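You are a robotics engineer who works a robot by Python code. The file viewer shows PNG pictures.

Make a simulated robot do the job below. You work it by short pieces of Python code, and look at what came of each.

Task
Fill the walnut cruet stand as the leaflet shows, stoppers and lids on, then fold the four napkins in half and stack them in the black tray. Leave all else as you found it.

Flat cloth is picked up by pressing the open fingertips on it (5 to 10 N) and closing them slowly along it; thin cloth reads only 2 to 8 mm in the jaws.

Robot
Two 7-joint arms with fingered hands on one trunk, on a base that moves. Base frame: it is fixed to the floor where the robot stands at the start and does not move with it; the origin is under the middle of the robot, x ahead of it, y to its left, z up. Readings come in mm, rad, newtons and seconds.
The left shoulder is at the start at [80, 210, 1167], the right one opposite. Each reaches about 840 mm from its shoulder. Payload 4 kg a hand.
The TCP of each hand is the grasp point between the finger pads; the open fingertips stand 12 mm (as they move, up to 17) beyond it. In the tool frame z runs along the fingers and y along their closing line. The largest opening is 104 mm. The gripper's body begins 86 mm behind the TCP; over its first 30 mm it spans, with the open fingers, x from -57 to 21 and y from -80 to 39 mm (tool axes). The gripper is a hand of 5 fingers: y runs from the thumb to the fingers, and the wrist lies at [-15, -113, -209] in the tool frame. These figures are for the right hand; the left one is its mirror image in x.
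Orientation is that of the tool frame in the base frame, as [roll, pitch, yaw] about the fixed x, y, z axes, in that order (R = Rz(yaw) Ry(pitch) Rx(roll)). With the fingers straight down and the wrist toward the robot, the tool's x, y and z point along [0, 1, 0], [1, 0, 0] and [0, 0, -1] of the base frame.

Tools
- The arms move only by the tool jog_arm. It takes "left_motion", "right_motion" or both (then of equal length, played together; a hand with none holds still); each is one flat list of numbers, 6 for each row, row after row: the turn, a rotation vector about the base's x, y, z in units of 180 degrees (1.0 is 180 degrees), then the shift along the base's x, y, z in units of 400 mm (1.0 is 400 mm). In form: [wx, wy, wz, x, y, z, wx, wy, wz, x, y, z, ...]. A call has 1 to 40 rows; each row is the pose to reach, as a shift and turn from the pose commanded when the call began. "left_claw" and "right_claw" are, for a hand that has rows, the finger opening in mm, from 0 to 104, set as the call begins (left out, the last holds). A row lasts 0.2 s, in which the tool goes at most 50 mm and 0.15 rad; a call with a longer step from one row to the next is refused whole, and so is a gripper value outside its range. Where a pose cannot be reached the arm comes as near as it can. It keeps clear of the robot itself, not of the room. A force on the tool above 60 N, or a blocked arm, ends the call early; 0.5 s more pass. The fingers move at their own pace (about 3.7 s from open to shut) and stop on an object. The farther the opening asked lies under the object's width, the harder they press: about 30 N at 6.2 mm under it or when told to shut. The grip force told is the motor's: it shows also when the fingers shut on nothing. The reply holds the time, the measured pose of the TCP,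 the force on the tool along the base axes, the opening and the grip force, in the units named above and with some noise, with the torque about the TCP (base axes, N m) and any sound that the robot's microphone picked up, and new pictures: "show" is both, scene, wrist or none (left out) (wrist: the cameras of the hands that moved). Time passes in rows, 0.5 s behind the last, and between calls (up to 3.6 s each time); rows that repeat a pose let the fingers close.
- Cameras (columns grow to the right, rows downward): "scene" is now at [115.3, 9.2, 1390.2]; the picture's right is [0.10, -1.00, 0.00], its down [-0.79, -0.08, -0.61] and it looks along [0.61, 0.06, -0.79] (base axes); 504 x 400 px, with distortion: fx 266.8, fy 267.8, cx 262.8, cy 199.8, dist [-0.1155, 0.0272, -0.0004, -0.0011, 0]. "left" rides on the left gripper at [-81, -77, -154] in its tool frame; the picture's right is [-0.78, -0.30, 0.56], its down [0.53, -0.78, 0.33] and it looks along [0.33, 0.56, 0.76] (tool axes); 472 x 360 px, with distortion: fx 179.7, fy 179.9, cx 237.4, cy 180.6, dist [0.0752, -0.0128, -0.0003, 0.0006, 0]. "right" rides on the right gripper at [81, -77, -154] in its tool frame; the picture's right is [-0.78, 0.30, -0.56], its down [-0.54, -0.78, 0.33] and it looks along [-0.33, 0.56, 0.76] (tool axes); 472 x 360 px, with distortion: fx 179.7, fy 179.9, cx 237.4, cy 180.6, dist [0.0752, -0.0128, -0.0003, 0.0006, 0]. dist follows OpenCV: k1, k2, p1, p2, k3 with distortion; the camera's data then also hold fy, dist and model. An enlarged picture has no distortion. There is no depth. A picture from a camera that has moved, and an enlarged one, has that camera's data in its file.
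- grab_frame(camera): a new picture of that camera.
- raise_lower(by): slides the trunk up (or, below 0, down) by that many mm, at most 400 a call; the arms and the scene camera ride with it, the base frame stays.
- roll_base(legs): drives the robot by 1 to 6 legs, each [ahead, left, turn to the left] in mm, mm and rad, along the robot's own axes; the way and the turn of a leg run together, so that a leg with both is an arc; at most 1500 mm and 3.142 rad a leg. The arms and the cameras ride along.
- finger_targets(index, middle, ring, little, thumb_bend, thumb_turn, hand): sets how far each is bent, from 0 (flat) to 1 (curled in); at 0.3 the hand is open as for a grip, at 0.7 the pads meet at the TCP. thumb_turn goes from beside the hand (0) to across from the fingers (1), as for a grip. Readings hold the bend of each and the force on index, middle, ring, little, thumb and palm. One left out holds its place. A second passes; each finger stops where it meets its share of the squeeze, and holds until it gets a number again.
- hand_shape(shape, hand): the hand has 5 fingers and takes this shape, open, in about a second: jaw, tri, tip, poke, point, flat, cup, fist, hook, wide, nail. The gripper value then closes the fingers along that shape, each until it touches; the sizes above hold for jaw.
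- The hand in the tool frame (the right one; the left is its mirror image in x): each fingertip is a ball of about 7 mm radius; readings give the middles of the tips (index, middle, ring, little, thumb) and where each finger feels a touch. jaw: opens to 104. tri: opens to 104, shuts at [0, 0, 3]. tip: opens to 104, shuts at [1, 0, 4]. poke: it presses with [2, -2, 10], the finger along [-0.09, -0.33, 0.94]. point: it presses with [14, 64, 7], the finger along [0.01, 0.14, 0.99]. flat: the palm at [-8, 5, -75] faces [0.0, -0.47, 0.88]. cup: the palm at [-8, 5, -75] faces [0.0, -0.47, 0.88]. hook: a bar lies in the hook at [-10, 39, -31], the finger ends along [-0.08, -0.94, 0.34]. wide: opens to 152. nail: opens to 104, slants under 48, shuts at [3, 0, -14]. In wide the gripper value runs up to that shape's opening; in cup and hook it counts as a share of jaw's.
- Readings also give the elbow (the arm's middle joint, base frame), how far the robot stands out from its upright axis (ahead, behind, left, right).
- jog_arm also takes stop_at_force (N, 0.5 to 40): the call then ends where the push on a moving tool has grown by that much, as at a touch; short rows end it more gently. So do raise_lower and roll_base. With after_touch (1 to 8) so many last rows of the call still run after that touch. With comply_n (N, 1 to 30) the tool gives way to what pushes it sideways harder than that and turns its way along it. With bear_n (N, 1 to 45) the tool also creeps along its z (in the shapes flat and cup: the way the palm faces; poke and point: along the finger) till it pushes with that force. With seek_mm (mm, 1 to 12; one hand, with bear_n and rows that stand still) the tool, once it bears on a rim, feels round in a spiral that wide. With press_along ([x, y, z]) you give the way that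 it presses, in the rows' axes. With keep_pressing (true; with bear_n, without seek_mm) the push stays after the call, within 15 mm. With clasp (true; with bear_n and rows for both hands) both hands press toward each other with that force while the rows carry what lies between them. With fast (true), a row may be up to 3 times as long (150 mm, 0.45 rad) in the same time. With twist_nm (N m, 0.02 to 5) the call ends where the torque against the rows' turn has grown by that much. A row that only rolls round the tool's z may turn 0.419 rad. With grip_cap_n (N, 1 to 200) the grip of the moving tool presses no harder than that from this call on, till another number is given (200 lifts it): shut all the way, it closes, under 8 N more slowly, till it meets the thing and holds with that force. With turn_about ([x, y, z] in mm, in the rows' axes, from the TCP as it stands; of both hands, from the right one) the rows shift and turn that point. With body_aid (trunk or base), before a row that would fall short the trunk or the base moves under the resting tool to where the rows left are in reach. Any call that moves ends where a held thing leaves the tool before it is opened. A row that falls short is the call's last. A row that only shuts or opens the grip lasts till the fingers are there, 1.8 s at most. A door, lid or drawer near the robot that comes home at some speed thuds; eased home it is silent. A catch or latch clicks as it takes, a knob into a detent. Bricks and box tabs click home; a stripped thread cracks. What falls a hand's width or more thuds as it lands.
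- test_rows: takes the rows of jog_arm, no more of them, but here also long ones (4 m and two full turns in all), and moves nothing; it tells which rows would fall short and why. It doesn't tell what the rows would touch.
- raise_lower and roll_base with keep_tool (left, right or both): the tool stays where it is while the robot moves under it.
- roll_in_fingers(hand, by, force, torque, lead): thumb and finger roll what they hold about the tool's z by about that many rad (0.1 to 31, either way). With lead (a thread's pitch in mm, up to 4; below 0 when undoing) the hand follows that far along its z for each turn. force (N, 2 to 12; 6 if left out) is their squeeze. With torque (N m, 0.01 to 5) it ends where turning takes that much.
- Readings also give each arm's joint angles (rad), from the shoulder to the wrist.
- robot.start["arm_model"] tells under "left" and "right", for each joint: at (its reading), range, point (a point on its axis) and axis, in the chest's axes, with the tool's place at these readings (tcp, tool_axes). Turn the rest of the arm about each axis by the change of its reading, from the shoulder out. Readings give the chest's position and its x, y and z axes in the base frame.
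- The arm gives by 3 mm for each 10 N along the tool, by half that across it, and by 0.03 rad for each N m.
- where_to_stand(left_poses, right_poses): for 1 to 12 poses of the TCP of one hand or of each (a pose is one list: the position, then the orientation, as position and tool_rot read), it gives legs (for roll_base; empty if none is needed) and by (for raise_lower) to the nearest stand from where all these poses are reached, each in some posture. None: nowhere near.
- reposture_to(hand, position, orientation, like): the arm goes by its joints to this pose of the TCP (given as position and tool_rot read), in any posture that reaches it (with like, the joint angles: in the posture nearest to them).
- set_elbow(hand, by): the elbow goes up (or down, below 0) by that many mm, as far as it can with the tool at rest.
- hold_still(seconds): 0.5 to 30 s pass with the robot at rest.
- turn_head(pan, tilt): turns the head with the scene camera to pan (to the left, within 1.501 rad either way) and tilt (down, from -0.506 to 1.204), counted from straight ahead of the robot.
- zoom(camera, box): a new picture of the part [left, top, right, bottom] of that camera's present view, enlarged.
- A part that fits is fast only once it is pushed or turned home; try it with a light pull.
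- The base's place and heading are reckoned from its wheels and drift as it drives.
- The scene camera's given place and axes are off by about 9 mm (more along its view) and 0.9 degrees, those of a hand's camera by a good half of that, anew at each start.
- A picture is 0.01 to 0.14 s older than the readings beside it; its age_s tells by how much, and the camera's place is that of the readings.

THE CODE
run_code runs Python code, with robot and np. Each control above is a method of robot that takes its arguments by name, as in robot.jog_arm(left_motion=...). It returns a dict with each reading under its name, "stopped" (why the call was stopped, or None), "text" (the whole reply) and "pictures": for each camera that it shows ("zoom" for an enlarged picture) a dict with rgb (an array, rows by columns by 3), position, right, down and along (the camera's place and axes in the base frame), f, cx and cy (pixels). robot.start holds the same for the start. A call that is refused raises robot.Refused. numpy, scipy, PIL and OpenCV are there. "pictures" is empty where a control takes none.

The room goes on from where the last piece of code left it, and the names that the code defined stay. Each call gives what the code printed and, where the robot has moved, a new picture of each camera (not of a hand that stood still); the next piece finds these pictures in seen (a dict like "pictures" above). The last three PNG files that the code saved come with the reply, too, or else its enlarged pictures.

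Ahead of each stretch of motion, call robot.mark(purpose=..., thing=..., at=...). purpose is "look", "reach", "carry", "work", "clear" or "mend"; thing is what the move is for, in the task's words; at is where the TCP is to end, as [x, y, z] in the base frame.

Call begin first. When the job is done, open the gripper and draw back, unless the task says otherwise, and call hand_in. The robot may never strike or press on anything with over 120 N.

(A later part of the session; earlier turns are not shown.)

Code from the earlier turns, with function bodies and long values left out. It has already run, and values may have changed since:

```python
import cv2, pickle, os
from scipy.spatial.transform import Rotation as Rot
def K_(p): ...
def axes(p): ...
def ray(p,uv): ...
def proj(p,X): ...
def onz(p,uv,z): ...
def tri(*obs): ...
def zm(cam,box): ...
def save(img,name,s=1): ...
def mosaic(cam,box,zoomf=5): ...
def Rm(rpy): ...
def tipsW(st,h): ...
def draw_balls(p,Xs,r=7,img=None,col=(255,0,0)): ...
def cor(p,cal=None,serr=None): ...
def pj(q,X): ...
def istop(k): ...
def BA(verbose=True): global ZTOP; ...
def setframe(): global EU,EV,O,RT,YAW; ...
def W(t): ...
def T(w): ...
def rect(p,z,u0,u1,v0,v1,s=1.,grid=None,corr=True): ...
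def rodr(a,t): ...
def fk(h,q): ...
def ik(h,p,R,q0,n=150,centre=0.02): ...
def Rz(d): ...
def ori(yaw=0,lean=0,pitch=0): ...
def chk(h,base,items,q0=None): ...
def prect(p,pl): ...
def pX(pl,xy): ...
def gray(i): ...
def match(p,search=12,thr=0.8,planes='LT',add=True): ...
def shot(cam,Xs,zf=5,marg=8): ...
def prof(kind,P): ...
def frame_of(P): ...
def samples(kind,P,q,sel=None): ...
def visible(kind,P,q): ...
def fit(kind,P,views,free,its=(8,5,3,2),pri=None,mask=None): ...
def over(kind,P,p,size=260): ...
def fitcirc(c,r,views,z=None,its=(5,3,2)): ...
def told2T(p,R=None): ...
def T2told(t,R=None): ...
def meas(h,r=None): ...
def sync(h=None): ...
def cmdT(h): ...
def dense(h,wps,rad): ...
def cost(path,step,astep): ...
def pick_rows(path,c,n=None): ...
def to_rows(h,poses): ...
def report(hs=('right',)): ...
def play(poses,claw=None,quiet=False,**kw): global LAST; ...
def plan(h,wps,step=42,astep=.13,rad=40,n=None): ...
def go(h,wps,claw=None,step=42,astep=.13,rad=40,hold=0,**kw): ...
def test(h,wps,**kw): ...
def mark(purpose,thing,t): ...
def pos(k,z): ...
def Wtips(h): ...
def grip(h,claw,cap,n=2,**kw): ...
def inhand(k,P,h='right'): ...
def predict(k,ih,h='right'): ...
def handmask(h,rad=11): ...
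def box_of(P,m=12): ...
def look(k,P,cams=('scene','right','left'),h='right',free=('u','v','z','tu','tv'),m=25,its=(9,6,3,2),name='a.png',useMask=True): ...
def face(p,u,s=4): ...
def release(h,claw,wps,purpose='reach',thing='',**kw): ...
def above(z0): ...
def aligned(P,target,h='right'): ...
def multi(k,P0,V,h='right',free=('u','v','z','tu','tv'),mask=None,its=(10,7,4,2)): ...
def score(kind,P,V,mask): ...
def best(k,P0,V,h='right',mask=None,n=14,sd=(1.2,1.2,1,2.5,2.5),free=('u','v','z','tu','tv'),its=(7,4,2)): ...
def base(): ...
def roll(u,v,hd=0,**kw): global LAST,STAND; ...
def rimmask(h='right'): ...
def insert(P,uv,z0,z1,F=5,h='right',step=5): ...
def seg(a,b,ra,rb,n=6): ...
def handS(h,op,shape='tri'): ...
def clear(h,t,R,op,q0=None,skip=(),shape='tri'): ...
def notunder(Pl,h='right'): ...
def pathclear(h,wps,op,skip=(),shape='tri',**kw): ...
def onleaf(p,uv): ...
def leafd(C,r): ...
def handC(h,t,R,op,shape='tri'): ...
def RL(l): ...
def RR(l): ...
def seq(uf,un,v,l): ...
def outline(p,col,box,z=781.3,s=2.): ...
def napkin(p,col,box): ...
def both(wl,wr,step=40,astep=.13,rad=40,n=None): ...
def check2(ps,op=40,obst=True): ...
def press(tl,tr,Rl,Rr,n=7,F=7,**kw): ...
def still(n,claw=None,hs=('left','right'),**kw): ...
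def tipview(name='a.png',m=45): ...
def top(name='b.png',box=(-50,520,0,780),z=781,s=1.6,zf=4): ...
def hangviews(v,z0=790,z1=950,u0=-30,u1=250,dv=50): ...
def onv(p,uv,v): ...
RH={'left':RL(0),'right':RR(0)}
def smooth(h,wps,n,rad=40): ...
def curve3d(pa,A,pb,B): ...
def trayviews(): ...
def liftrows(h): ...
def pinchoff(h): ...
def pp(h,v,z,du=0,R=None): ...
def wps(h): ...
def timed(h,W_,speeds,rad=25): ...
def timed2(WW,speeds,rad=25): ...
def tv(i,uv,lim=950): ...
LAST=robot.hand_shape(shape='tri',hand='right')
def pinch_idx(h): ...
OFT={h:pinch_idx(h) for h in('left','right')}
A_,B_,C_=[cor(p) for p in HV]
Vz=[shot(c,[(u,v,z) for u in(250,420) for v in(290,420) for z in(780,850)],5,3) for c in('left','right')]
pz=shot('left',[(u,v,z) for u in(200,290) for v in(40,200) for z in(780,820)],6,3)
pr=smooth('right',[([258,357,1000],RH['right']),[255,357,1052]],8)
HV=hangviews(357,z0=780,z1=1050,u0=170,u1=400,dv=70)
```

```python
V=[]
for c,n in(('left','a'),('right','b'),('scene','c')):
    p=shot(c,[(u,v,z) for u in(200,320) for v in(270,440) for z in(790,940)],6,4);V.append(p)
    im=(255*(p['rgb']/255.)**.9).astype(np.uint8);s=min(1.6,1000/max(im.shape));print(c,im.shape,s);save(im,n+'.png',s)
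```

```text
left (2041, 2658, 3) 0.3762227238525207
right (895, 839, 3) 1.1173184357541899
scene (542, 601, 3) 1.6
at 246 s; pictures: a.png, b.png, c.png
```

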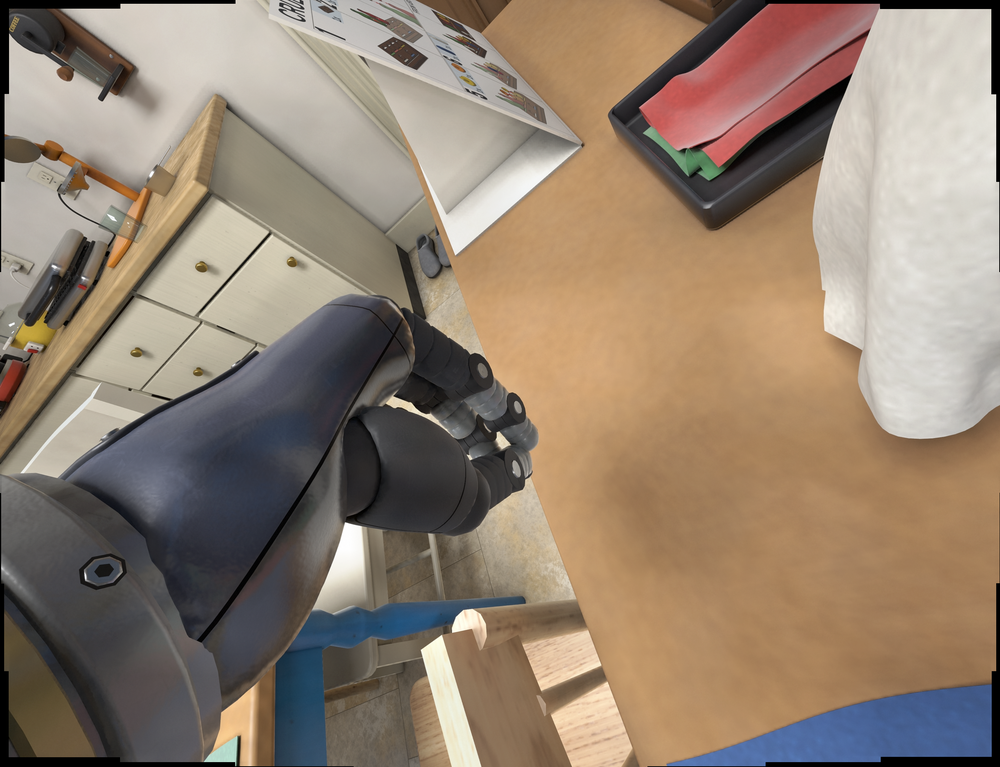

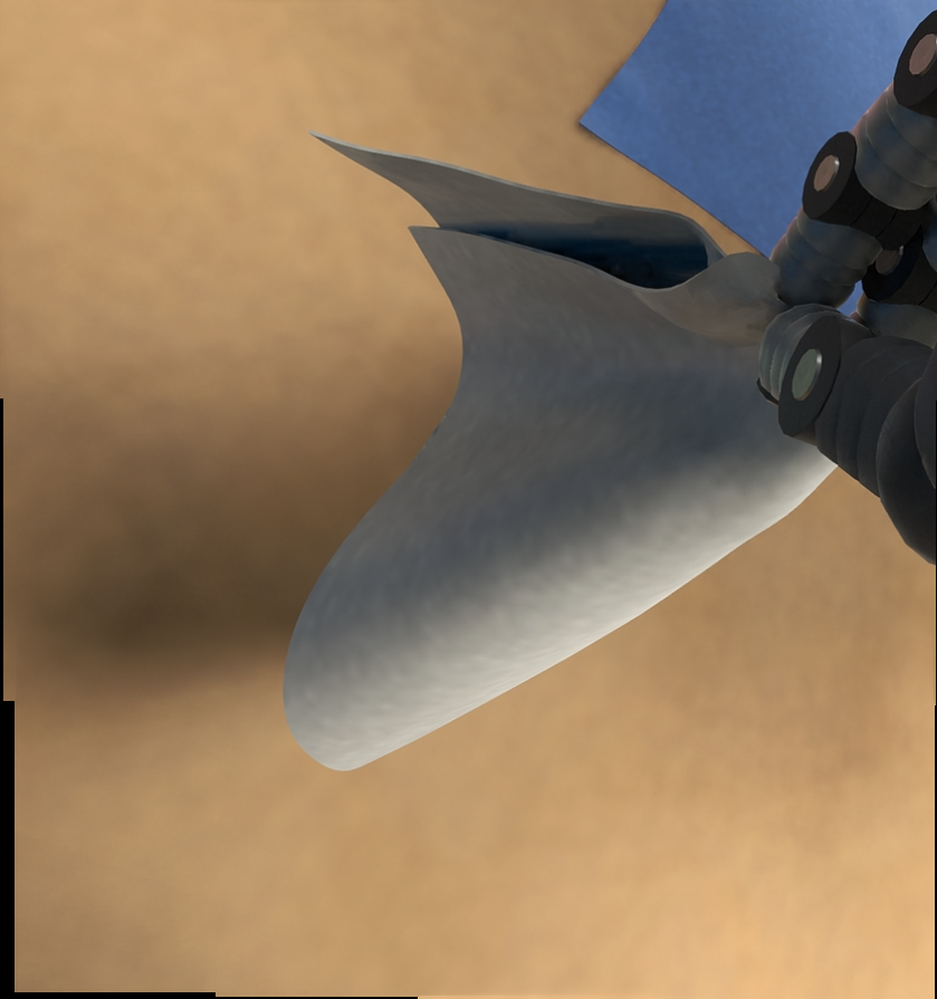

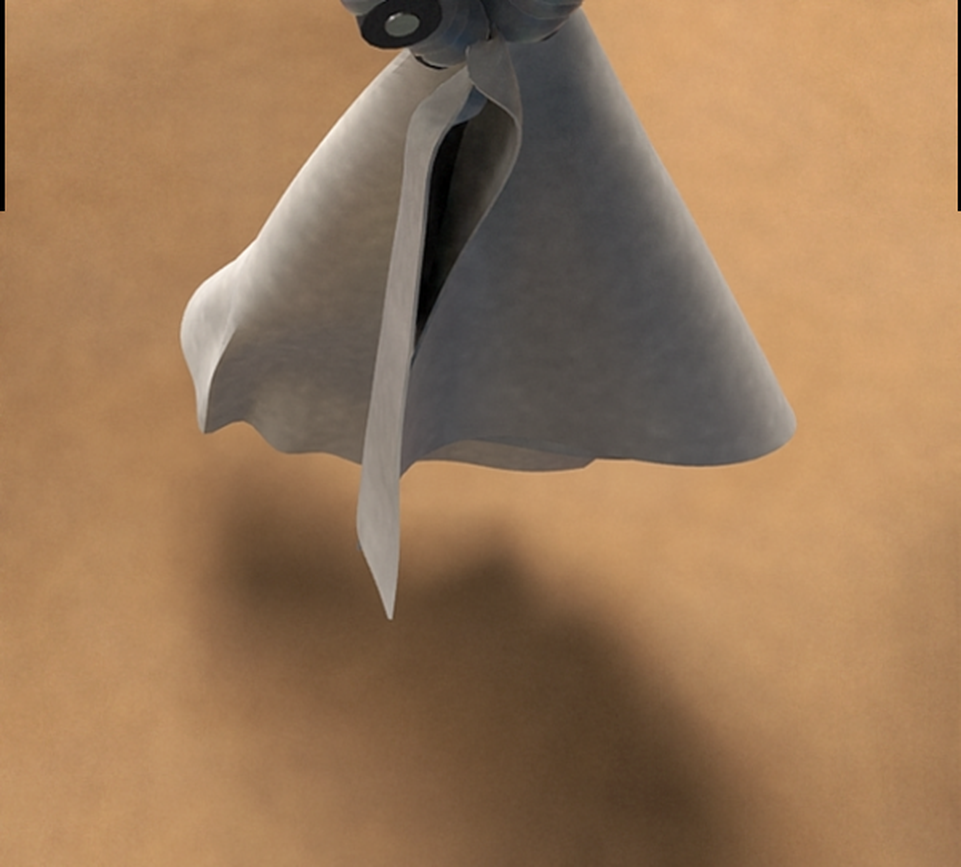

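```python
pl,pr,psn=V
sl,sr,ss=0.3762227,1.1173184,1.6
P0=meas('right')[0]+pinchoff('right');print('pinch',P0)
def rayT(p,uv):
    q=cor(p);o,v=ray(q,uv);a=T(o);b=T(o+v*100);return a,(b-a)/np.linalg.norm(b-a)
def atdist(p,uv,d):
    o,v=rayT(p,uv);b=(o-P0)@v;c=(o-P0)@(o-P0)-d*d;D=b*b-c
    return [o+v*(-b+s*np.sqrt(D)) for s in(-1,1)] if D>0 else None
for uv in [(825,330),(822,290),(862,348),(860,375),(920,437),(998,405),(812,220)]:
    print('L',uv,[np.round(x) for x in (atdist(pl,np.array(uv)/sl,250) or [])],[np.round(x) for x in (atdist(pl,np.array(uv)/sl,220) or [])])
for uv in [(205,430),(182,335),(590,465),(530,470),(795,425),(390,618)]:
    print('S',uv,[np.round(x) for x in (atdist(psn,np.array(uv)/ss,250) or [])],[np.round(x) for x in (atdist(psn,np.array(uv)/ss,220) or [])])
print(T(cor(pl)['position']),T(cor(psn)['position']))
# crop of left view
im=pl['rgb'][:1300,2000:];save((255*(im/255.)**1.6).astype(np.uint8),'a.png',.75)
```

```text
pinch [ 253.86  354.61 1049.98]
L (825, 330) [array([ 409.,  481., 1200.]), array([287., 334., 803.])] [array([ 399.,  469., 1169.]), array([296., 346., 834.])]
L (822, 290) [array([ 412.,  487., 1192.]), array([273., 312., 804.])] [array([ 401.,  473., 1162.]), array([283., 325., 834.])]
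L (862, 348) [array([ 412.,  474., 1202.]), array([280., 354., 801.])] [array([ 402.,  464., 1170.]), array([290., 363., 833.])]
L (860, 375) [array([ 410.,  470., 1208.]), array([291., 367., 803.])] [array([ 400.,  461., 1175.]), array([300., 375., 836.])]
L (920, 437) [array([ 412.,  453., 1217.]), array([293., 408., 809.])] [array([ 402.,  449., 1182.]), array([303., 412., 843.])]
L (998, 405) [array([ 423.,  452., 1206.]), array([260., 408., 806.])] [array([ 410.,  448., 1174.]), array([273., 412., 838.])]
L (812, 220) [array([ 416.,  496., 1178.]), array([251., 271., 814.])] [array([ 404.,  480., 1151.]), array([263., 287., 841.])]
S (205, 430) [array([  81.,  400., 1224.]), array([294., 413., 810.])] [array([  95.,  401., 1196.]), array([279., 412., 839.])]
S (182, 335) [array([  86.,  401., 1230.]), array([318., 419., 817.])] [array([ 102.,  402., 1202.]), array([303., 418., 845.])]
S (590, 465) [array([  76.,  370., 1225.]), array([283., 314., 805.])] [array([  90.,  366., 1197.]), array([269., 318., 834.])]
S (530, 470) [array([  76.,  374., 1225.]), array([283., 330., 803.])] [array([  90.,  371., 1196.]), array([269., 333., 832.])]
S (795, 425) [array([  78.,  354., 1228.]), array([286., 263., 820.])] [array([  92.,  347., 1199.]), array([271., 269., 848.])]
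S (390, 618) [array([  68.,  385., 1215.]), array([245., 368., 800.])] [array([  82.,  384., 1184.]), array([232., 369., 832.])]
[ 373.62  438.44 1084.89] [ -13.59  393.53 1407.14]
at 246 s; pictures: a.png
```

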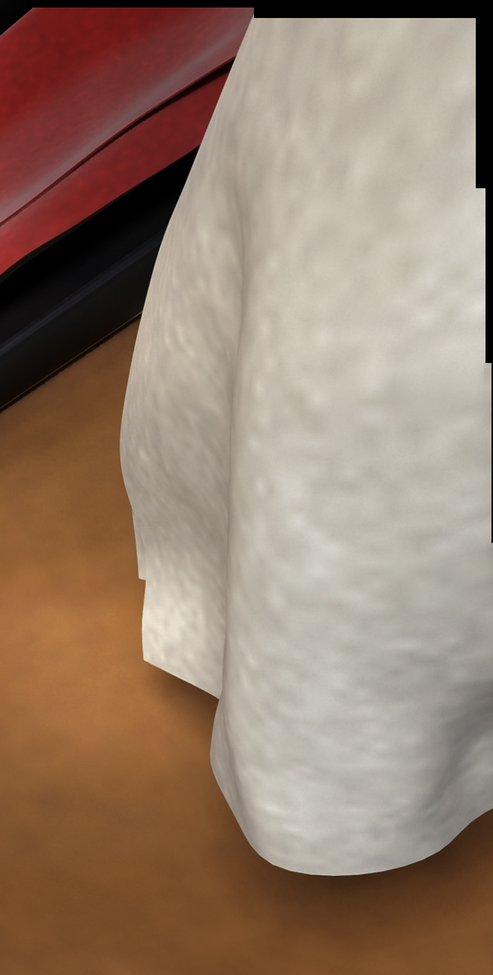

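```python
V0=V
def Rside(az,tilt):
    "left hand side-on: fingers point to azimuth az, tilted down by tilt; little finger down"
    a,t=np.radians(az),np.radians(tilt);z=np.array([np.cos(a)*np.cos(t),np.sin(a)*np.cos(t),-np.sin(t)]);x=np.array([-np.cos(a)*np.sin(t),-np.sin(a)*np.sin(t),-np.cos(t)])
    return np.c_[x,np.cross(z,x),z]
print(Rside(-90,20),np.linalg.det(Rside(-90,20)))
sync('left')
wl=[(np.array([440,470,930.]),Rot.from_rotvec(Rot.from_matrix(Rside(-95,20)@RH['left'].T).as_rotvec()*.45).as_matrix()@RH['left']),(np.array([320,510,880.]),Rside(-95,20))]
pl_=smooth('left',wl,20,60)
check2({'left':pl_,'right':[cmdT('right')]*len(pl_)},op=70)
for az in(-110,-125,-140):
    pl2=plan('left',wl+[(np.array([300,410,860.]),Rside(az,20))]);print(az);check2({'left':pl2,'right':[cmdT('right')]*len(pl2)},op=70)
```

```text
[[-0.    1.    0.  ]
 [ 0.34  0.   -0.94]
 [-0.94 -0.   -0.34]] 1.0
hand-hand [57, 63, 73, 88, 103, 118, 130, 140, 148, 155, 161, 166, 170, 175, 181, 181, 182, 183, 184, 184] 
room {'gb': 157, 'rb': 182, 'oj': 253, 'yj': 293, 'pep': 286, 'salt': 241, 'leaf': 266}
every row is in reach

-110
hand-hand [62, 77, 93, 110, 126, 139, 150, 157, 163, 167, 171, 177, 181, 180, 178, 176, 160, 137, 128] 
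room {'gb': 157, 'rb': 182, 'oj': 253, 'yj': 293, 'pep': 286, 'salt': 241, 'leaf': 266}
every row is in reach

-125
hand-hand [62, 78, 95, 113, 129, 142, 152, 159, 164, 168, 174, 180, 181, 179, 177, 177, 173, 155, 142, 136] 
room {'gb': 157, 'rb': 182, 'oj': 253, 'yj': 293, 'pep': 286, 'salt': 241, 'leaf': 266}
every row is in reach

-140
hand-hand [62, 78, 95, 113, 129, 142, 152, 159, 164, 168, 174, 180, 181, 179, 177, 179, 178, 174, 167, 156, 147, 144] 
room {'gb': 157, 'rb': 182, 'oj': 253, 'yj': 293, 'pep': 286, 'salt': 241, 'leaf': 266}
every row is in reach
at 246 s; pictures: scene
```

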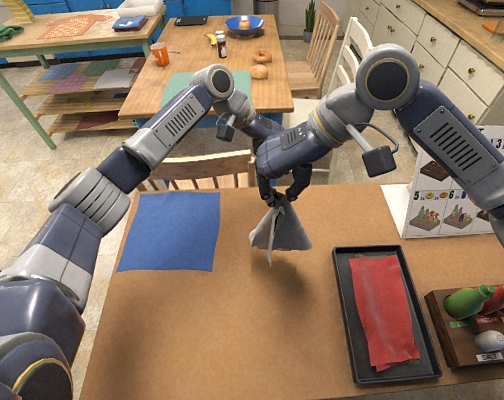

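```python
mark('mend','white napkin',wl[-1][0])
play({'left':pl_},claw=70)
def hv(pts,zf=5,names='abc',cams=('left','right','scene'),g=1.0,mx=1000):
    out={}
    for c,n in zip(cams,names):
        p=shot(c,pts,zf,4);im=(255*(p['rgb']/255.)**g).astype(np.uint8);s=min(1.6,mx/max(im.shape));p['s']=s;out[c]=p;print(c,im.shape,round(s,3),T(cor(p)['position']).round());save(im,n+'.png',s)
    return out
BOX=[(u,v,z) for u in(190,325) for v in(275,430) for z in(795,1050)]
V1=hv(BOX,5,'a',('left',))
```

```text
left t 250.8 at [320.25 510.18 879.9 ] off cmd [ 0.25  0.18 -0.1 ] [ 0.37 -0.22  0.08] F [1.0, -0.2, 0.0] M [-0.03, -0.35, -0.3] open 68.0 grip 0.0 [0.0, 0.0, 0.1, 0.1, 0.1, 0.1] 
   q [1.428, 0.061, -0.883, 1.604, 1.323, -1.412, -0.103] elbow [-52. 603. 898.] stopped None
  >> left joints allow a turn about the tool's z of [1.92, -3.491]
left (1320, 1078, 3) 0.758 [ 255.  632. 1005.]
at 251 s; pictures: scene, left, a.png
```

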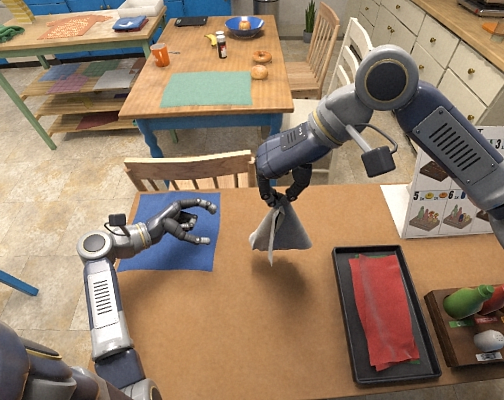

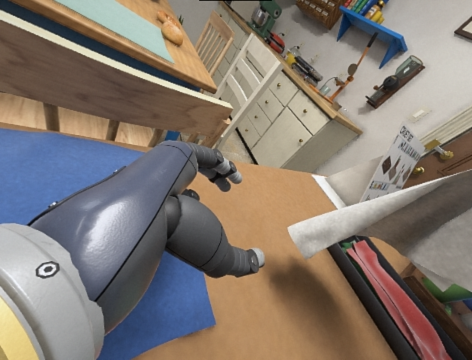

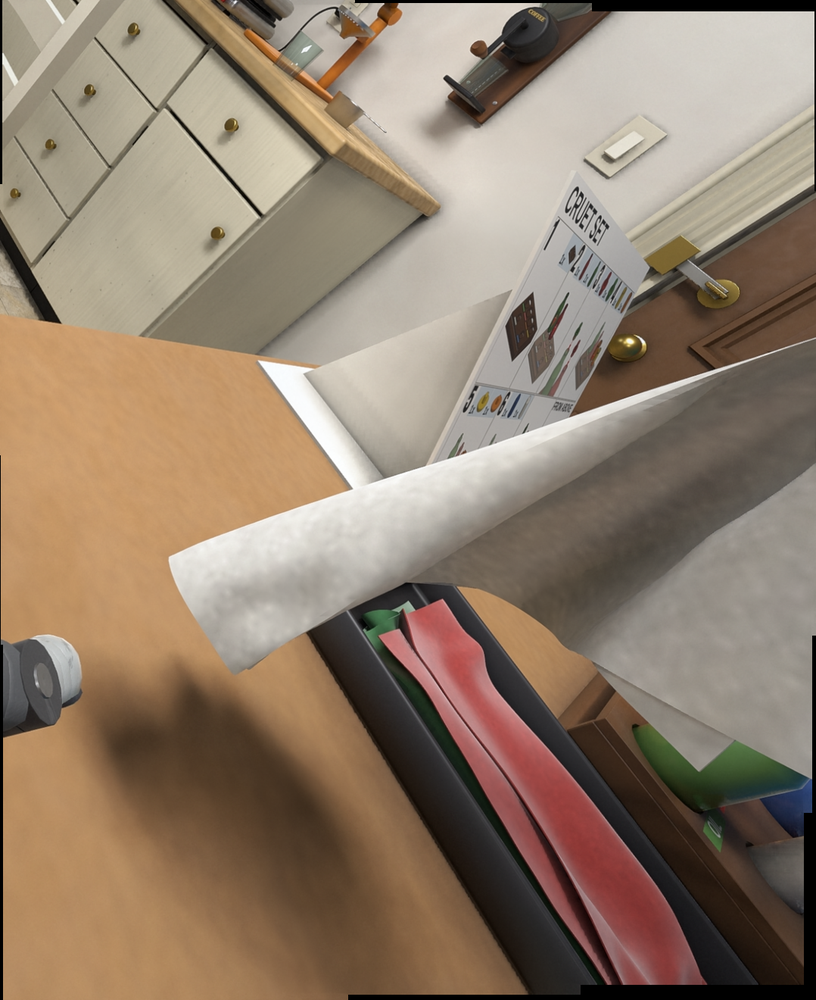

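```python
def tr(*a):
    A=np.zeros((3,3));b=np.zeros(3);rs=[]
    for p,uv,s in a:
        o,v=rayT(p,np.array(uv)/s);M=np.eye(3)-np.outer(v,v);A+=M;b+=M@o;rs.append((o,M))
    X=np.linalg.solve(A,b);return X,[round(np.linalg.norm(M@(X-o)),1) for o,M in rs]
q1=V1['left'];s1=q1['s']
X,e=tr((q1,(237,671),s1),(psn,(205,430),ss));print('left far corner',X,e,np.linalg.norm(X-P0))
def upright(p,ctr,half=150,W_=900):
    "re-project to a level virtual camera at the same place, looking at ctr"
    q=cor(p);o=T(q['position']);d=np.array(ctr,float)-o;D=np.linalg.norm(d);d/=D;r=np.cross(d,[0,0,1.]);r/=np.linalg.norm(r);dn=np.cross(d,r)
    g=(np.arange(W_)-W_/2)/(W_/2)*half;Xs=np.array(ctr)+g[None,:,None]*r+g[:,None,None]*dn
    uv=pj(q,W(Xs.reshape(-1,3)));img=cv2.remap(q['rgb'],uv[:,0].reshape(W_,W_).astype(np.float32),uv[:,1].reshape(W_,W_).astype(np.float32),cv2.INTER_CUBIC)
    def rayf(x,y):
        X=np.array(ctr)+(x-W_/2)/(W_/2)*half*r+(y-W_/2)/(W_/2)*half*dn;return o,(X-o)/np.linalg.norm(X-o)
    def prj(X):
        X=np.atleast_2d(X)-o;k=D/(X@d);return np.c_[W_/2+(X@r)*k*W_/2/half,W_/2+(X@dn)*k*W_/2/half]
    return img,rayf,prj
q2=shot('left',[(u,v,z) for u in(240,330) for v in(290,430) for z in(790,900)],6,4)
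U1=upright(q2,(285,380,850),90);U0=upright(pl,(285,360,850),90)
def enh(im,lo=90,hi=245): return np.clip((im.astype(float)-lo)/(hi-lo)*255,0,255)
save(enh(U1[0],50),'a.png');save(enh(U0[0],110),'b.png')
```

```text
left far corner [265.08 412.26 860.36] [np.float64(2.8), np.float64(2.8)] 198.51538130597308
at 251 s; pictures: a.png, b.png
```

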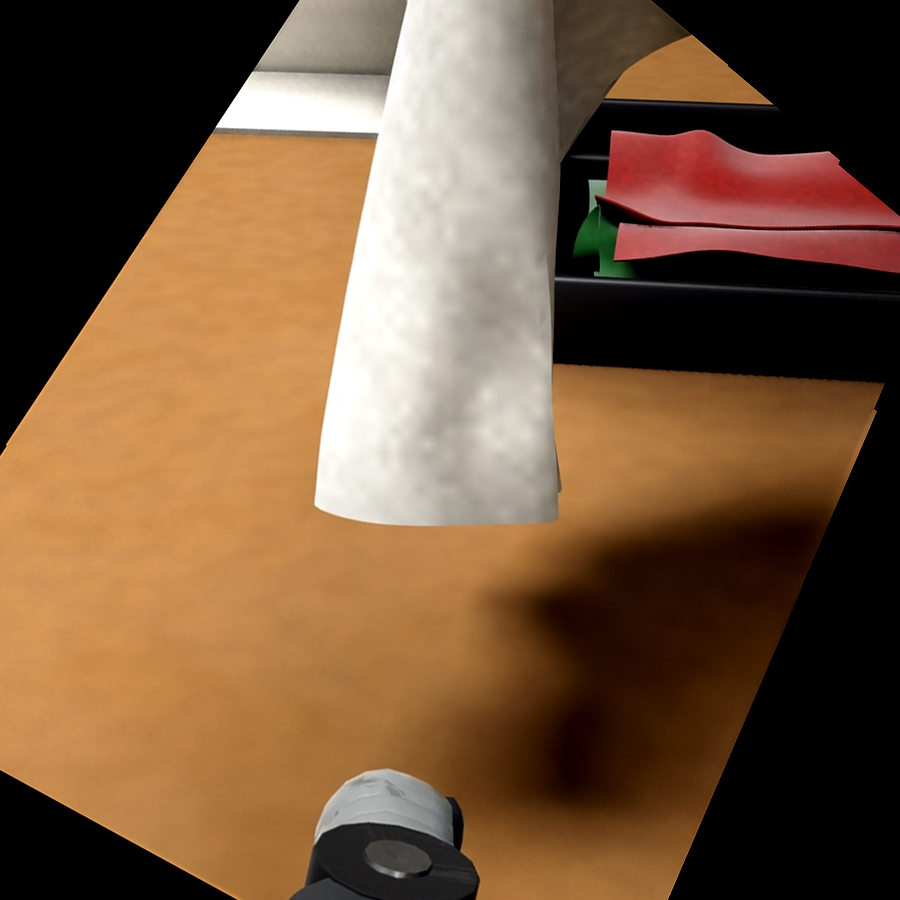

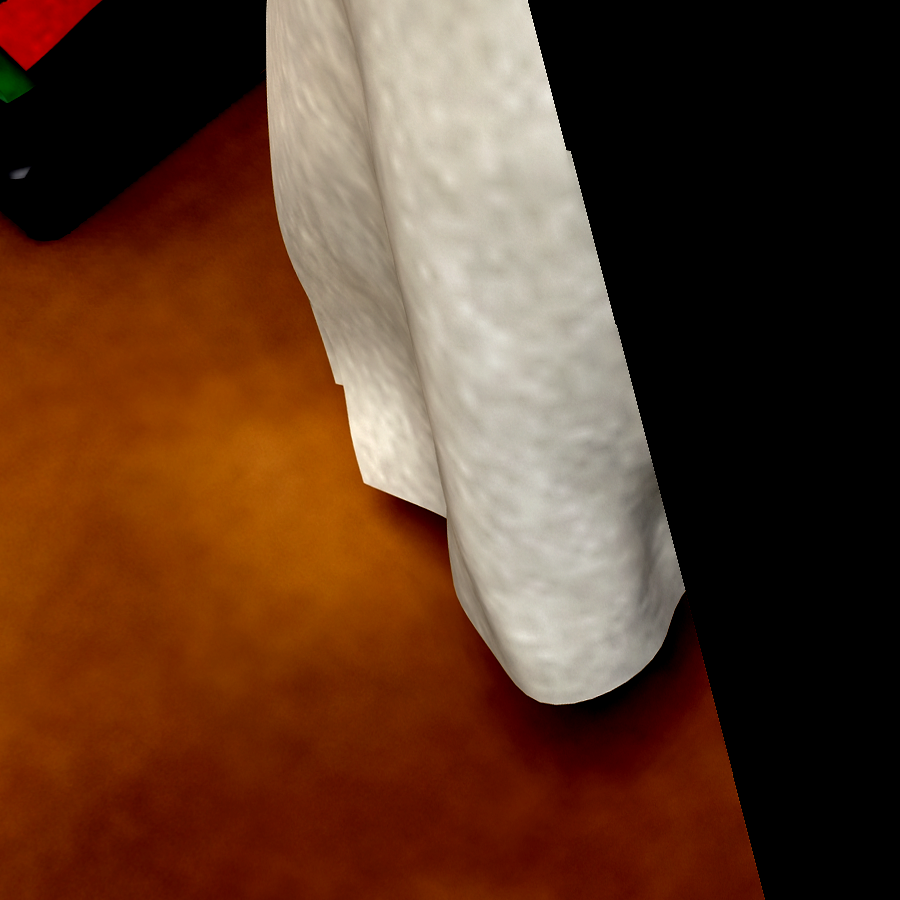

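```python
ps2=shot('scene',[(u,v,z) for u in(240,330) for v in(270,430) for z in(795,900)],6,4)
US=upright(ps2,(280,355,840),100)
save(enh(US[0],40,200),'c.png')
for uv in [(315,503),(400,525),(480,524),(558,520),(561,490)]:
    o,v=U1[1](*uv);print('U1',uv,[np.round(o+v*(z-o[2])/v[2]) for z in(860,840,800)])
for uv in [(337,383),(364,483),(446,517),(457,592),(520,690),(555,704),(650,662),(685,592)]:
    o,v=U0[1](*uv);print('U0',uv,[np.round(o+v*(z-o[2])/v[2]) for z in(860,840,800)])
```

```text
U1 (315, 503) [array([305., 417., 860.]), array([311., 387., 840.]), array([325., 328., 800.])]
U1 (400, 525) [array([289., 422., 860.]), array([293., 393., 840.]), array([303., 335., 800.])]
U1 (480, 524) [array([275., 420., 860.]), array([278., 391., 840.]), array([283., 332., 800.])]
U1 (558, 520) [array([262., 417., 860.]), array([263., 388., 840.]), array([264., 328., 800.])]
U1 (561, 490) [array([262., 408., 860.]), array([263., 377., 840.]), array([264., 315., 800.])]
U0 (337, 383) [array([292., 337., 860.]), array([285., 328., 840.]), array([271., 310., 800.])]
U0 (364, 483) [array([305., 356., 860.]), array([299., 348., 840.]), array([286., 334., 800.])]
U0 (446, 517) [array([300., 372., 860.]), array([293., 366., 840.]), array([280., 354., 800.])]
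U0 (457, 592) [array([310., 383., 860.]), array([304., 379., 840.]), array([292., 369., 800.])]
U0 (520, 690) [array([316., 404., 860.]), array([311., 401., 840.]), array([301., 395., 800.])]
U0 (555, 704) [array([314., 410., 860.]), array([308., 407., 840.]), array([298., 402., 800.])]
U0 (650, 662) [array([297., 418., 860.]), array([290., 416., 840.]), array([276., 412., 800.])]
U0 (685, 592) [array([282., 414., 860.]), array([274., 412., 840.]), array([258., 408., 800.])]
at 251 s; pictures: c.png
```

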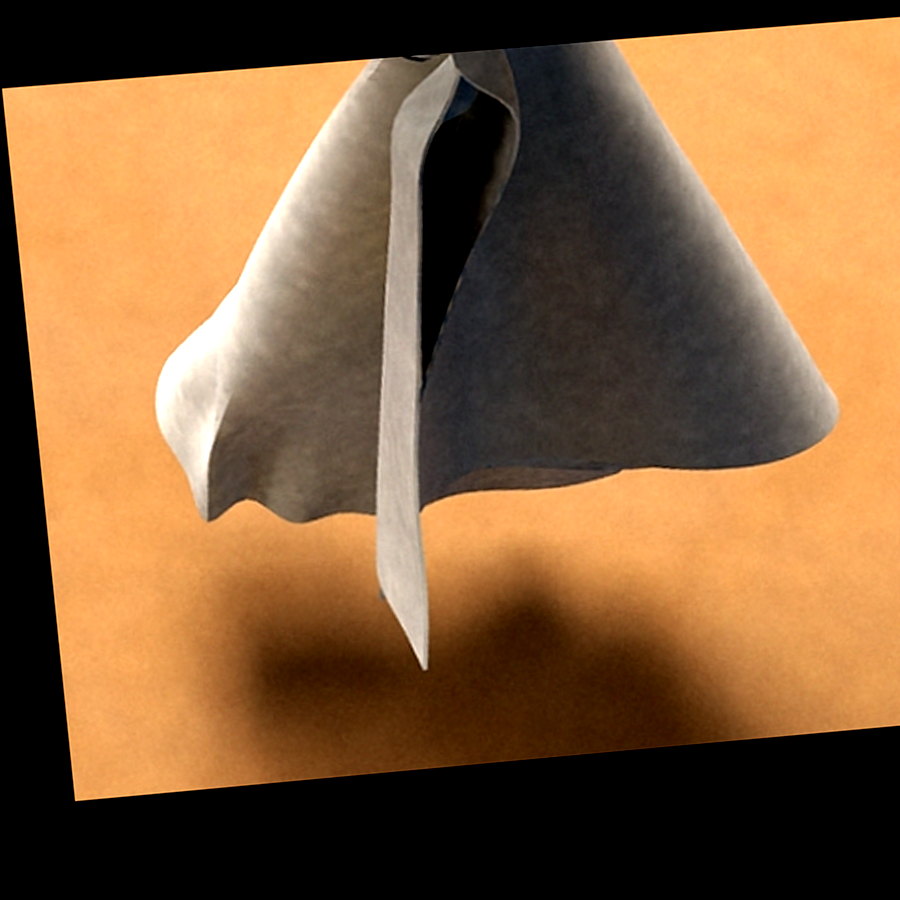

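```python
from scipy.optimize import least_squares
obs=[(US,[(228,508),(248,499),(270,512),(300,522),(335,515),(375,514),(422,512),(450,497),(490,490),(540,488),(580,481),(622,470)],'near'),
     (US,[(156,400),(160,425),(175,452),(195,490),(208,521)],'face'),
     (U1,[(315,503),(350,517),(400,525),(480,524),(558,520)],'face'),
     (U0,[(405,500),(446,517)],'far'),(U0,[(457,592),(480,630),(520,690),(555,704),(600,697),(650,662),(685,592)],'face')]
ctrl=np.array([(276,315,813),(268,350,832),(263,380,842),(266,398,850),(262,412,857),(280,416,858),(297,418,859),(312,409,856),(306,381,848),(293,366,838),(290,338,813)],float)
N=41;sc=np.r_[0,np.cumsum(np.linalg.norm(np.diff(ctrl,axis=0),axis=1))];X0=np.c_[[np.interp(np.linspace(0,sc[-1],N),sc,ctrl[:,k]) for k in range(3)]].T
sv=np.linspace(-124,124,N);rng={'near':(0,22),'face':(13,36),'far':(30,41)}
def dseg(Pp,q):
    a,b=Pp[:-1],Pp[1:];t=np.clip(((q-a)*(b-a)).sum(1)/((b-a)**2).sum(1),0,1);return np.linalg.norm(a+t[:,None]*(b-a)-q,axis=1).min()
def res(x,wl_=1,wr_=.4):
    X=x[:-1].reshape(N,3);L=x[-1];r=[(np.linalg.norm(np.diff(X,axis=0),axis=1)-248/(N-1))*5,(np.linalg.norm(X-P0,axis=1)-np.hypot(L,sv))*wr_,np.diff(X,2,axis=0).ravel()*.25]
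    for U_,pts,k in obs:
        Pp=U_[2](X[rng[k][0]:rng[k][1]]);r.append([dseg(Pp,np.array(q))/5 for q in pts])
    r.append((U0[2](X[-1])[0]-[364,483])/5);r.append((U0[2](X[0])[0]-[337,383])/5*wl_);return np.concatenate(r)
for wl_,wr_ in((1,.4),(0,.4),(1,.15),(0,.15)):
    so=least_squares(res,np.r_[X0.ravel(),205],args=(wl_,wr_),max_nfev=150);X=so.x[:-1].reshape(N,3)
    k=np.linalg.norm(U1[2](X)-[558,520],axis=1).argmin()
    print(wl_,wr_,'cost',round(so.cost,1),'L',so.x[-1].round(),'mid',X[20].round(),'ends',X[0].round(),X[-1].round(),'crease at s',sv[k])
    if (wl_,wr_)==(1,.15): XH=X.copy()
print(np.c_[sv,XH][10:33].round())
ims=[]
for U_,lo,hi in((US,40,200),(U1,50,245),(U0,110,245)):
    im=enh(U_[0],lo,hi).astype(np.uint8).copy()
    for i,q in enumerate(U_[2](XH)): cv2.circle(im,(int(q[0]),int(q[1])),7 if i==20 else 3,(255,0,0) if i==20 else (0,200,255),-1)
    ims.append(im[250:760,120:760])
save(np.hstack(ims),'a.png',.8)
```

```text
1 0.4 cost 13.9 L 204.0 mid [280. 415. 856.] ends [279. 316. 818.] [291. 340. 816.] crease at s -18.599999999999994
0 0.4 cost 9.9 L 206.0 mid [282. 415. 856.] ends [282. 315. 815.] [291. 339. 814.] crease at s -43.39999999999999
1 0.15 cost 10.9 L 204.0 mid [280. 415. 856.] ends [279. 317. 820.] [292. 340. 817.] crease at s -18.599999999999994
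0 0.15 cost 7.4 L 204.0 mid [280. 415. 856.] ends [281. 315. 818.] [292. 340. 817.] crease at s -18.599999999999994
[[-62. 267. 373. 838.]
 [-56. 267. 379. 840.]
 [-50. 266. 385. 842.]
 [-43. 265. 391. 843.]
 [-37. 267. 396. 846.]
 [-31. 268. 401. 850.]
 [-25. 265. 405. 853.]
 [-19. 262. 410. 855.]
 [-12. 268. 412. 856.]
 [ -6. 274. 413. 856.]
 [  0. 280. 415. 856.]
 [  6. 286. 417. 857.]
 [ 12. 292. 418. 857.]
 [ 19. 298. 418. 858.]
 [ 25. 304. 416. 859.]
 [ 31. 310. 414. 859.]
 [ 37. 313. 409. 857.]
 [ 43. 314. 403. 855.]
 [ 50. 313. 398. 852.]
 [ 56. 311. 393. 849.]
 [ 62. 308. 388. 846.]
 [ 68. 306. 383. 843.]
 [ 74. 304. 379. 840.]]
at 251 s; pictures: a.png
```

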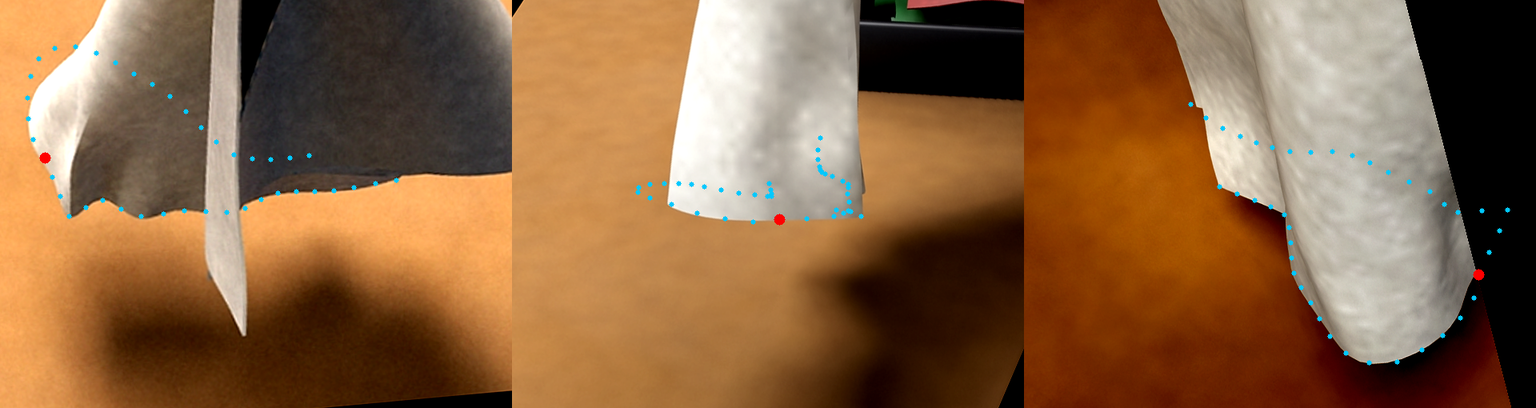

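```python
print(meas('right'),base())
print(np.array(LAST['left_fingertips']),OFT)
for az in(-68,-75):
    R=Rside(az,18);G=np.array([280.5,389.5,882])-R@OFT['left'];pre=G-75*R[:,2]
    p2=plan('left',[(pre,R),(G,R)],rad=5);print(az,pre,G);check2({'left':p2,'right':[cmdT('right')]*len(p2)},op=70)
    print('cam',pre+R@np.array([-81,-77,-154.]))
```

```text
(array([ 255.29,  357.32, 1052.1 ]), array([[-1.,  0., -0.],
       [ 0.,  1., -0.],
       [ 0., -0., -1.]])) (array([-143.62,  397.13, 1198.1 ]), np.float64(-7.826690418960948))
[[ -9.3  41.6   4.1]
 [  7.8  42.7   3.3]
 [ 25.8  -6.9 -54.8]
 [ 36.7  -8.3 -61.5]
 [  0.2 -43.6   3.5]] {'left': array([-5.4 ,  7.95,  2.8 ]), 'right': array([ 4.85, -2.  ,  2.6 ])}
-68 [244.79 456.67 900.91] [271.51 390.54 877.73]
hand-hand [177, 164, 153, 144, 138, 124, 105, 97] 
room {'gb': 157, 'rb': 183, 'oj': 253, 'yj': 294, 'pep': 286, 'salt': 241, 'leaf': 267}
every row is in reach

cam [ 127.9   540.42 1025.53]
-75 [253.24 460.53 900.91] [271.7  391.63 877.73]
hand-hand [175, 160, 147, 139, 126, 106, 99] 
room {'gb': 157, 'rb': 183, 'oj': 253, 'yj': 294, 'pep': 286, 'salt': 241, 'leaf': 267}
every row is in reach

cam [ 147.43  557.89 1025.53]
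at 251 s; pictures: scene
```

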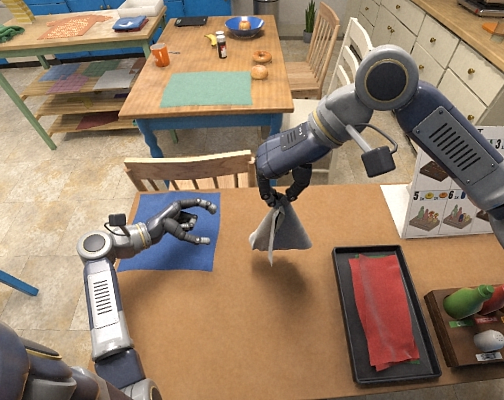

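```python
R=Rside(-70,18);OF=np.array([-.5,-.5,3.7]);G=np.array([280.5,389.5,882])-R@OF;pre=G-62*R[:,2]
mark('mend','white napkin',pre)
play({'left':smooth('left',[(pre,R)],8)})
BOX2=[(u,v,z) for u in(245,320) for v in(300,430) for z in(800,930)]
q3=shot('left',BOX2,6,4);U3=upright(q3,(278,380,860),90);save(enh(U3[0],30,235),'a.png')
ps3=shot('scene',[(u,v,z) for u in(220,330) for v in(270,480) for z in(795,920)],6,4);US3=upright(ps3,(280,390,850),110);save(enh(US3[0],30,215),'c.png')
print(T(cor(q3)['position']))
```

```text
left t 253.4 at [259.19 448.33 901.6 ] off cmd [-0.36 -0.2  -0.23] [-0.05  0.09 -0.19] F [1.4, 0.2, -1.4] M [-0.26, -0.31, -0.49] open 68.0 grip 0.1 [0.0, 0.0, 0.1, 0.1, 0.0, 0.0] 
   q [1.443, -0.815, -0.508, 2.065, 0.99, -1.358, -0.386] elbow [-107.  375. 1005.] stopped None
  >> left joints allow a turn about the tool's z of [3.316, -1.396]
[ 147.94  536.54 1022.06]
at 253 s; pictures: scene, left, a.png, c.png
```

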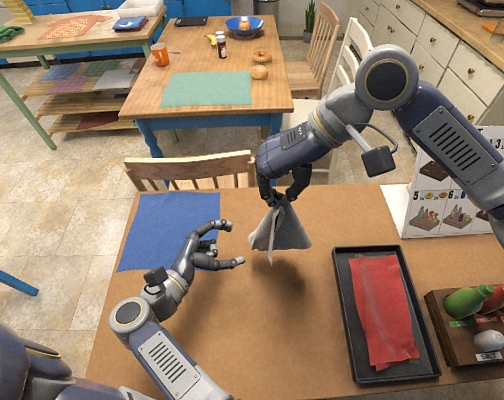

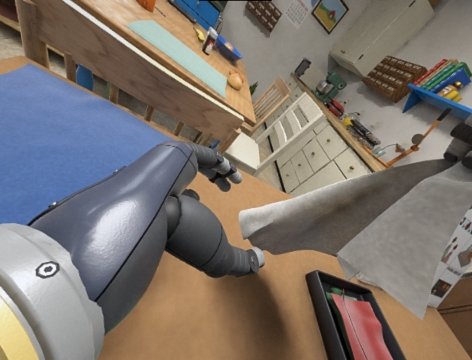

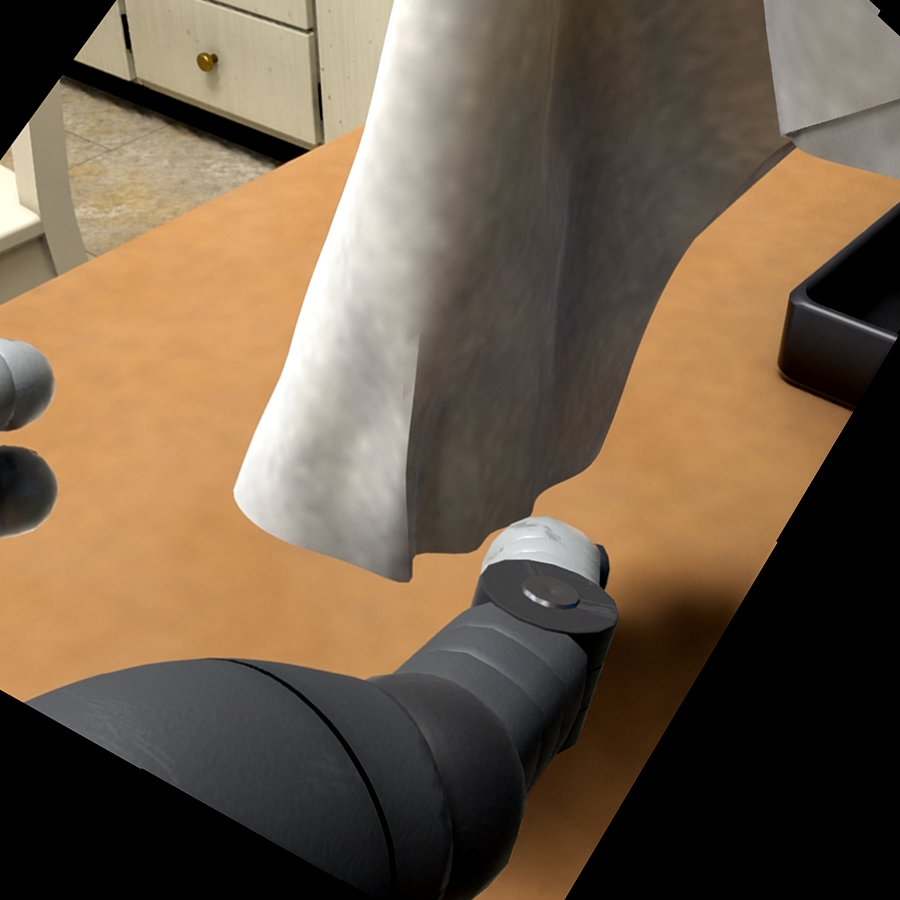

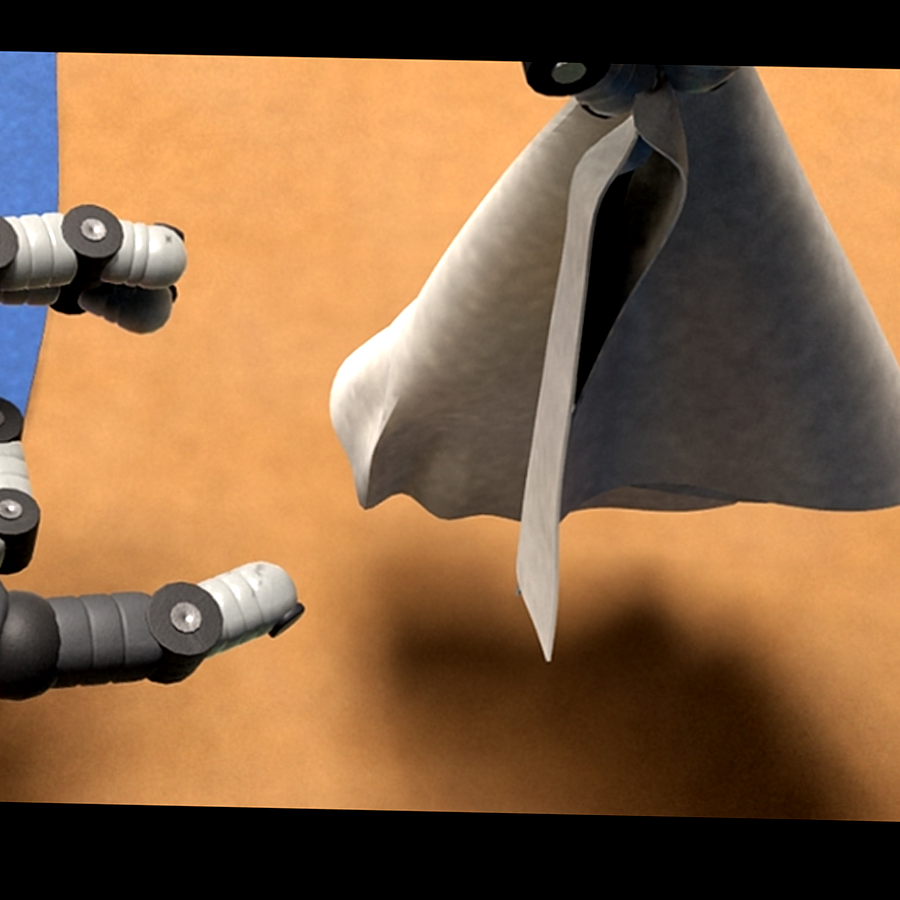

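```python
obs=[(US,[(228,508),(248,499),(270,512),(300,522),(335,515),(375,514),(422,512),(450,497),(490,490),(540,488),(580,481),(622,470)],'near',0),
     (US,[(156,400),(160,425),(175,452),(195,490),(208,521)],'face',0),
     (U1,[(315,503),(350,517),(400,525),(480,524),(558,520)],'face',0),
     (U3,[(233,490),(245,513),(280,538),(340,559),(380,574),(410,582)],'face',0),(U3,[(418,554),(445,553),(470,551),(500,531),(530,512),(540,493),(570,476)],'near',0),
     (U0,[(405,500),(446,517)],'far',1),(U0,[(457,592),(480,630),(520,690),(555,704),(600,697),(650,662),(685,592)],'face',1)]
def res(x,wl_=1,wr_=.4,wo=.5):
    X=x[:-3].reshape(N,3);L=x[-3];off=x[-2:];r=[(np.linalg.norm(np.diff(X,axis=0),axis=1)-248/(N-1))*5,(np.linalg.norm(X-P0,axis=1)-np.hypot(L,sv))*wr_,np.diff(X,2,axis=0).ravel()*.25,off*wo/5]
    for U_,pts,k,o in obs:
        Pp=U_[2](X[rng[k][0]:rng[k][1]])+o*off;r.append([dseg(Pp,np.array(q))/5 for q in pts])
    r.append((U0[2](X[-1])[0]+off-[364,483])/5);r.append((U0[2](X[0])[0]+off-[337,383])/5*wl_);r.append((U3[2](X[0])[0]-[597,458])/5*wl_)
    r.append(np.maximum(315-U1[2](X)[:,0],0)/4);r.append(np.maximum(233-U3[2](X)[:,0],0)/4);return np.concatenate(r)
Xc,e=tr((q3,(0,0),1)) if 0 else (None,None)
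def tru(*a):
    A=np.zeros((3,3));b=np.zeros(3);rs=[]
    for U_,uv in a:
        o,v=U_[1](*uv);M=np.eye(3)-np.outer(v,v);A+=M;b+=M@o;rs.append((o,M))
    X=np.linalg.solve(A,b);return X,[round(float(np.linalg.norm(M@(X-o))),1) for o,M in rs]
Xc,e=tru((U3,(410,582)),(U1,(558,520)),(US,(208,521)));print('crease end',Xc,e)
print('crease top',tru((U3,(420,335)),(US,(232,385))))
print('left corner',tru((U3,(597,458)),(U0,(337,383))),tru((U3,(597,458)),(US,(622,470))))
for wl_,wr_ in((1,.4),(0,.4),(1,.15),(0,.15)):
    so=least_squares(res,np.r_[XH.ravel(),205,0,0],args=(wl_,wr_),max_nfev=120);X=so.x[:-3].reshape(N,3)
    k=np.linalg.norm(X-Xc,axis=1).argmin()
    print(wl_,wr_,'cost',round(so.cost,1),'L,off',so.x[-3:].round(),'mid',X[20].round(),'ends',X[0].round(),X[-1].round(),'crease at s',sv[k].round())
    if (wl_,wr_)==(1,.15): XH2=X.copy();off=so.x[-2:]
print(np.c_[sv,XH2][12:31].round())
ims=[]
for U_,lo,hi in((US,40,200),(U3,30,235),(U0,110,245)):
    im=enh(U_[0],lo,hi).astype(np.uint8).copy()
    for i,q in enumerate(U_[2](XH2)+(off if U_ is U0 else 0)): cv2.circle(im,(int(q[0]),int(q[1])),7 if i==20 else 3,(255,0,0) if i==20 else (0,200,255),-1)
    ims.append(im[250:760,120:760])
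save(np.hstack(ims),'a.png',.8)
```

```text
crease end [262.17 409.73 855.12] [0.6, 0.3, 0.3]
crease top (array([267.63, 400.55, 902.43]), [0.2, 0.2])
left corner (array([279.15, 320.49, 821.23]), [1.1, 1.1]) (array([283.44, 314.48, 814.2 ]), [0.4, 0.4])
1 0.4 cost 37.0 L,off [204.  -6.  13.] mid [279. 415. 856.] ends [278. 318. 820.] [288. 338. 815.] crease at s -19.0
0 0.4 cost 20.2 L,off [204. -19.  20.] mid [279. 415. 857.] ends [281. 315. 817.] [284. 339. 814.] crease at s -19.0
1 0.15 cost 26.6 L,off [204.  -0.   7.] mid [279. 413. 854.] ends [279. 317. 820.] [291. 339. 818.] crease at s -19.0
0 0.15 cost 15.0 L,off [204. -14.  17.] mid [280. 415. 856.] ends [280. 316. 820.] [285. 338. 814.] crease at s -19.0
[[-50. 264. 384. 846.]
 [-43. 264. 390. 848.]
 [-37. 265. 395. 850.]
 [-31. 268. 401. 852.]
 [-25. 264. 406. 854.]
 [-19. 261. 410. 856.]
 [-12. 267. 412. 856.]
 [ -6. 273. 412. 855.]
 [  0. 279. 413. 854.]
 [  6. 283. 417. 856.]
 [ 12. 289. 418. 857.]
 [ 19. 295. 417. 858.]
 [ 25. 301. 417. 858.]
 [ 31. 306. 413. 856.]
 [ 37. 307. 410. 851.]
 [ 43. 308. 406. 846.]
 [ 50. 309. 401. 844.]
 [ 56. 310. 394. 845.]
 [ 62. 307. 389. 844.]]
at 253 s; pictures: a.png
```

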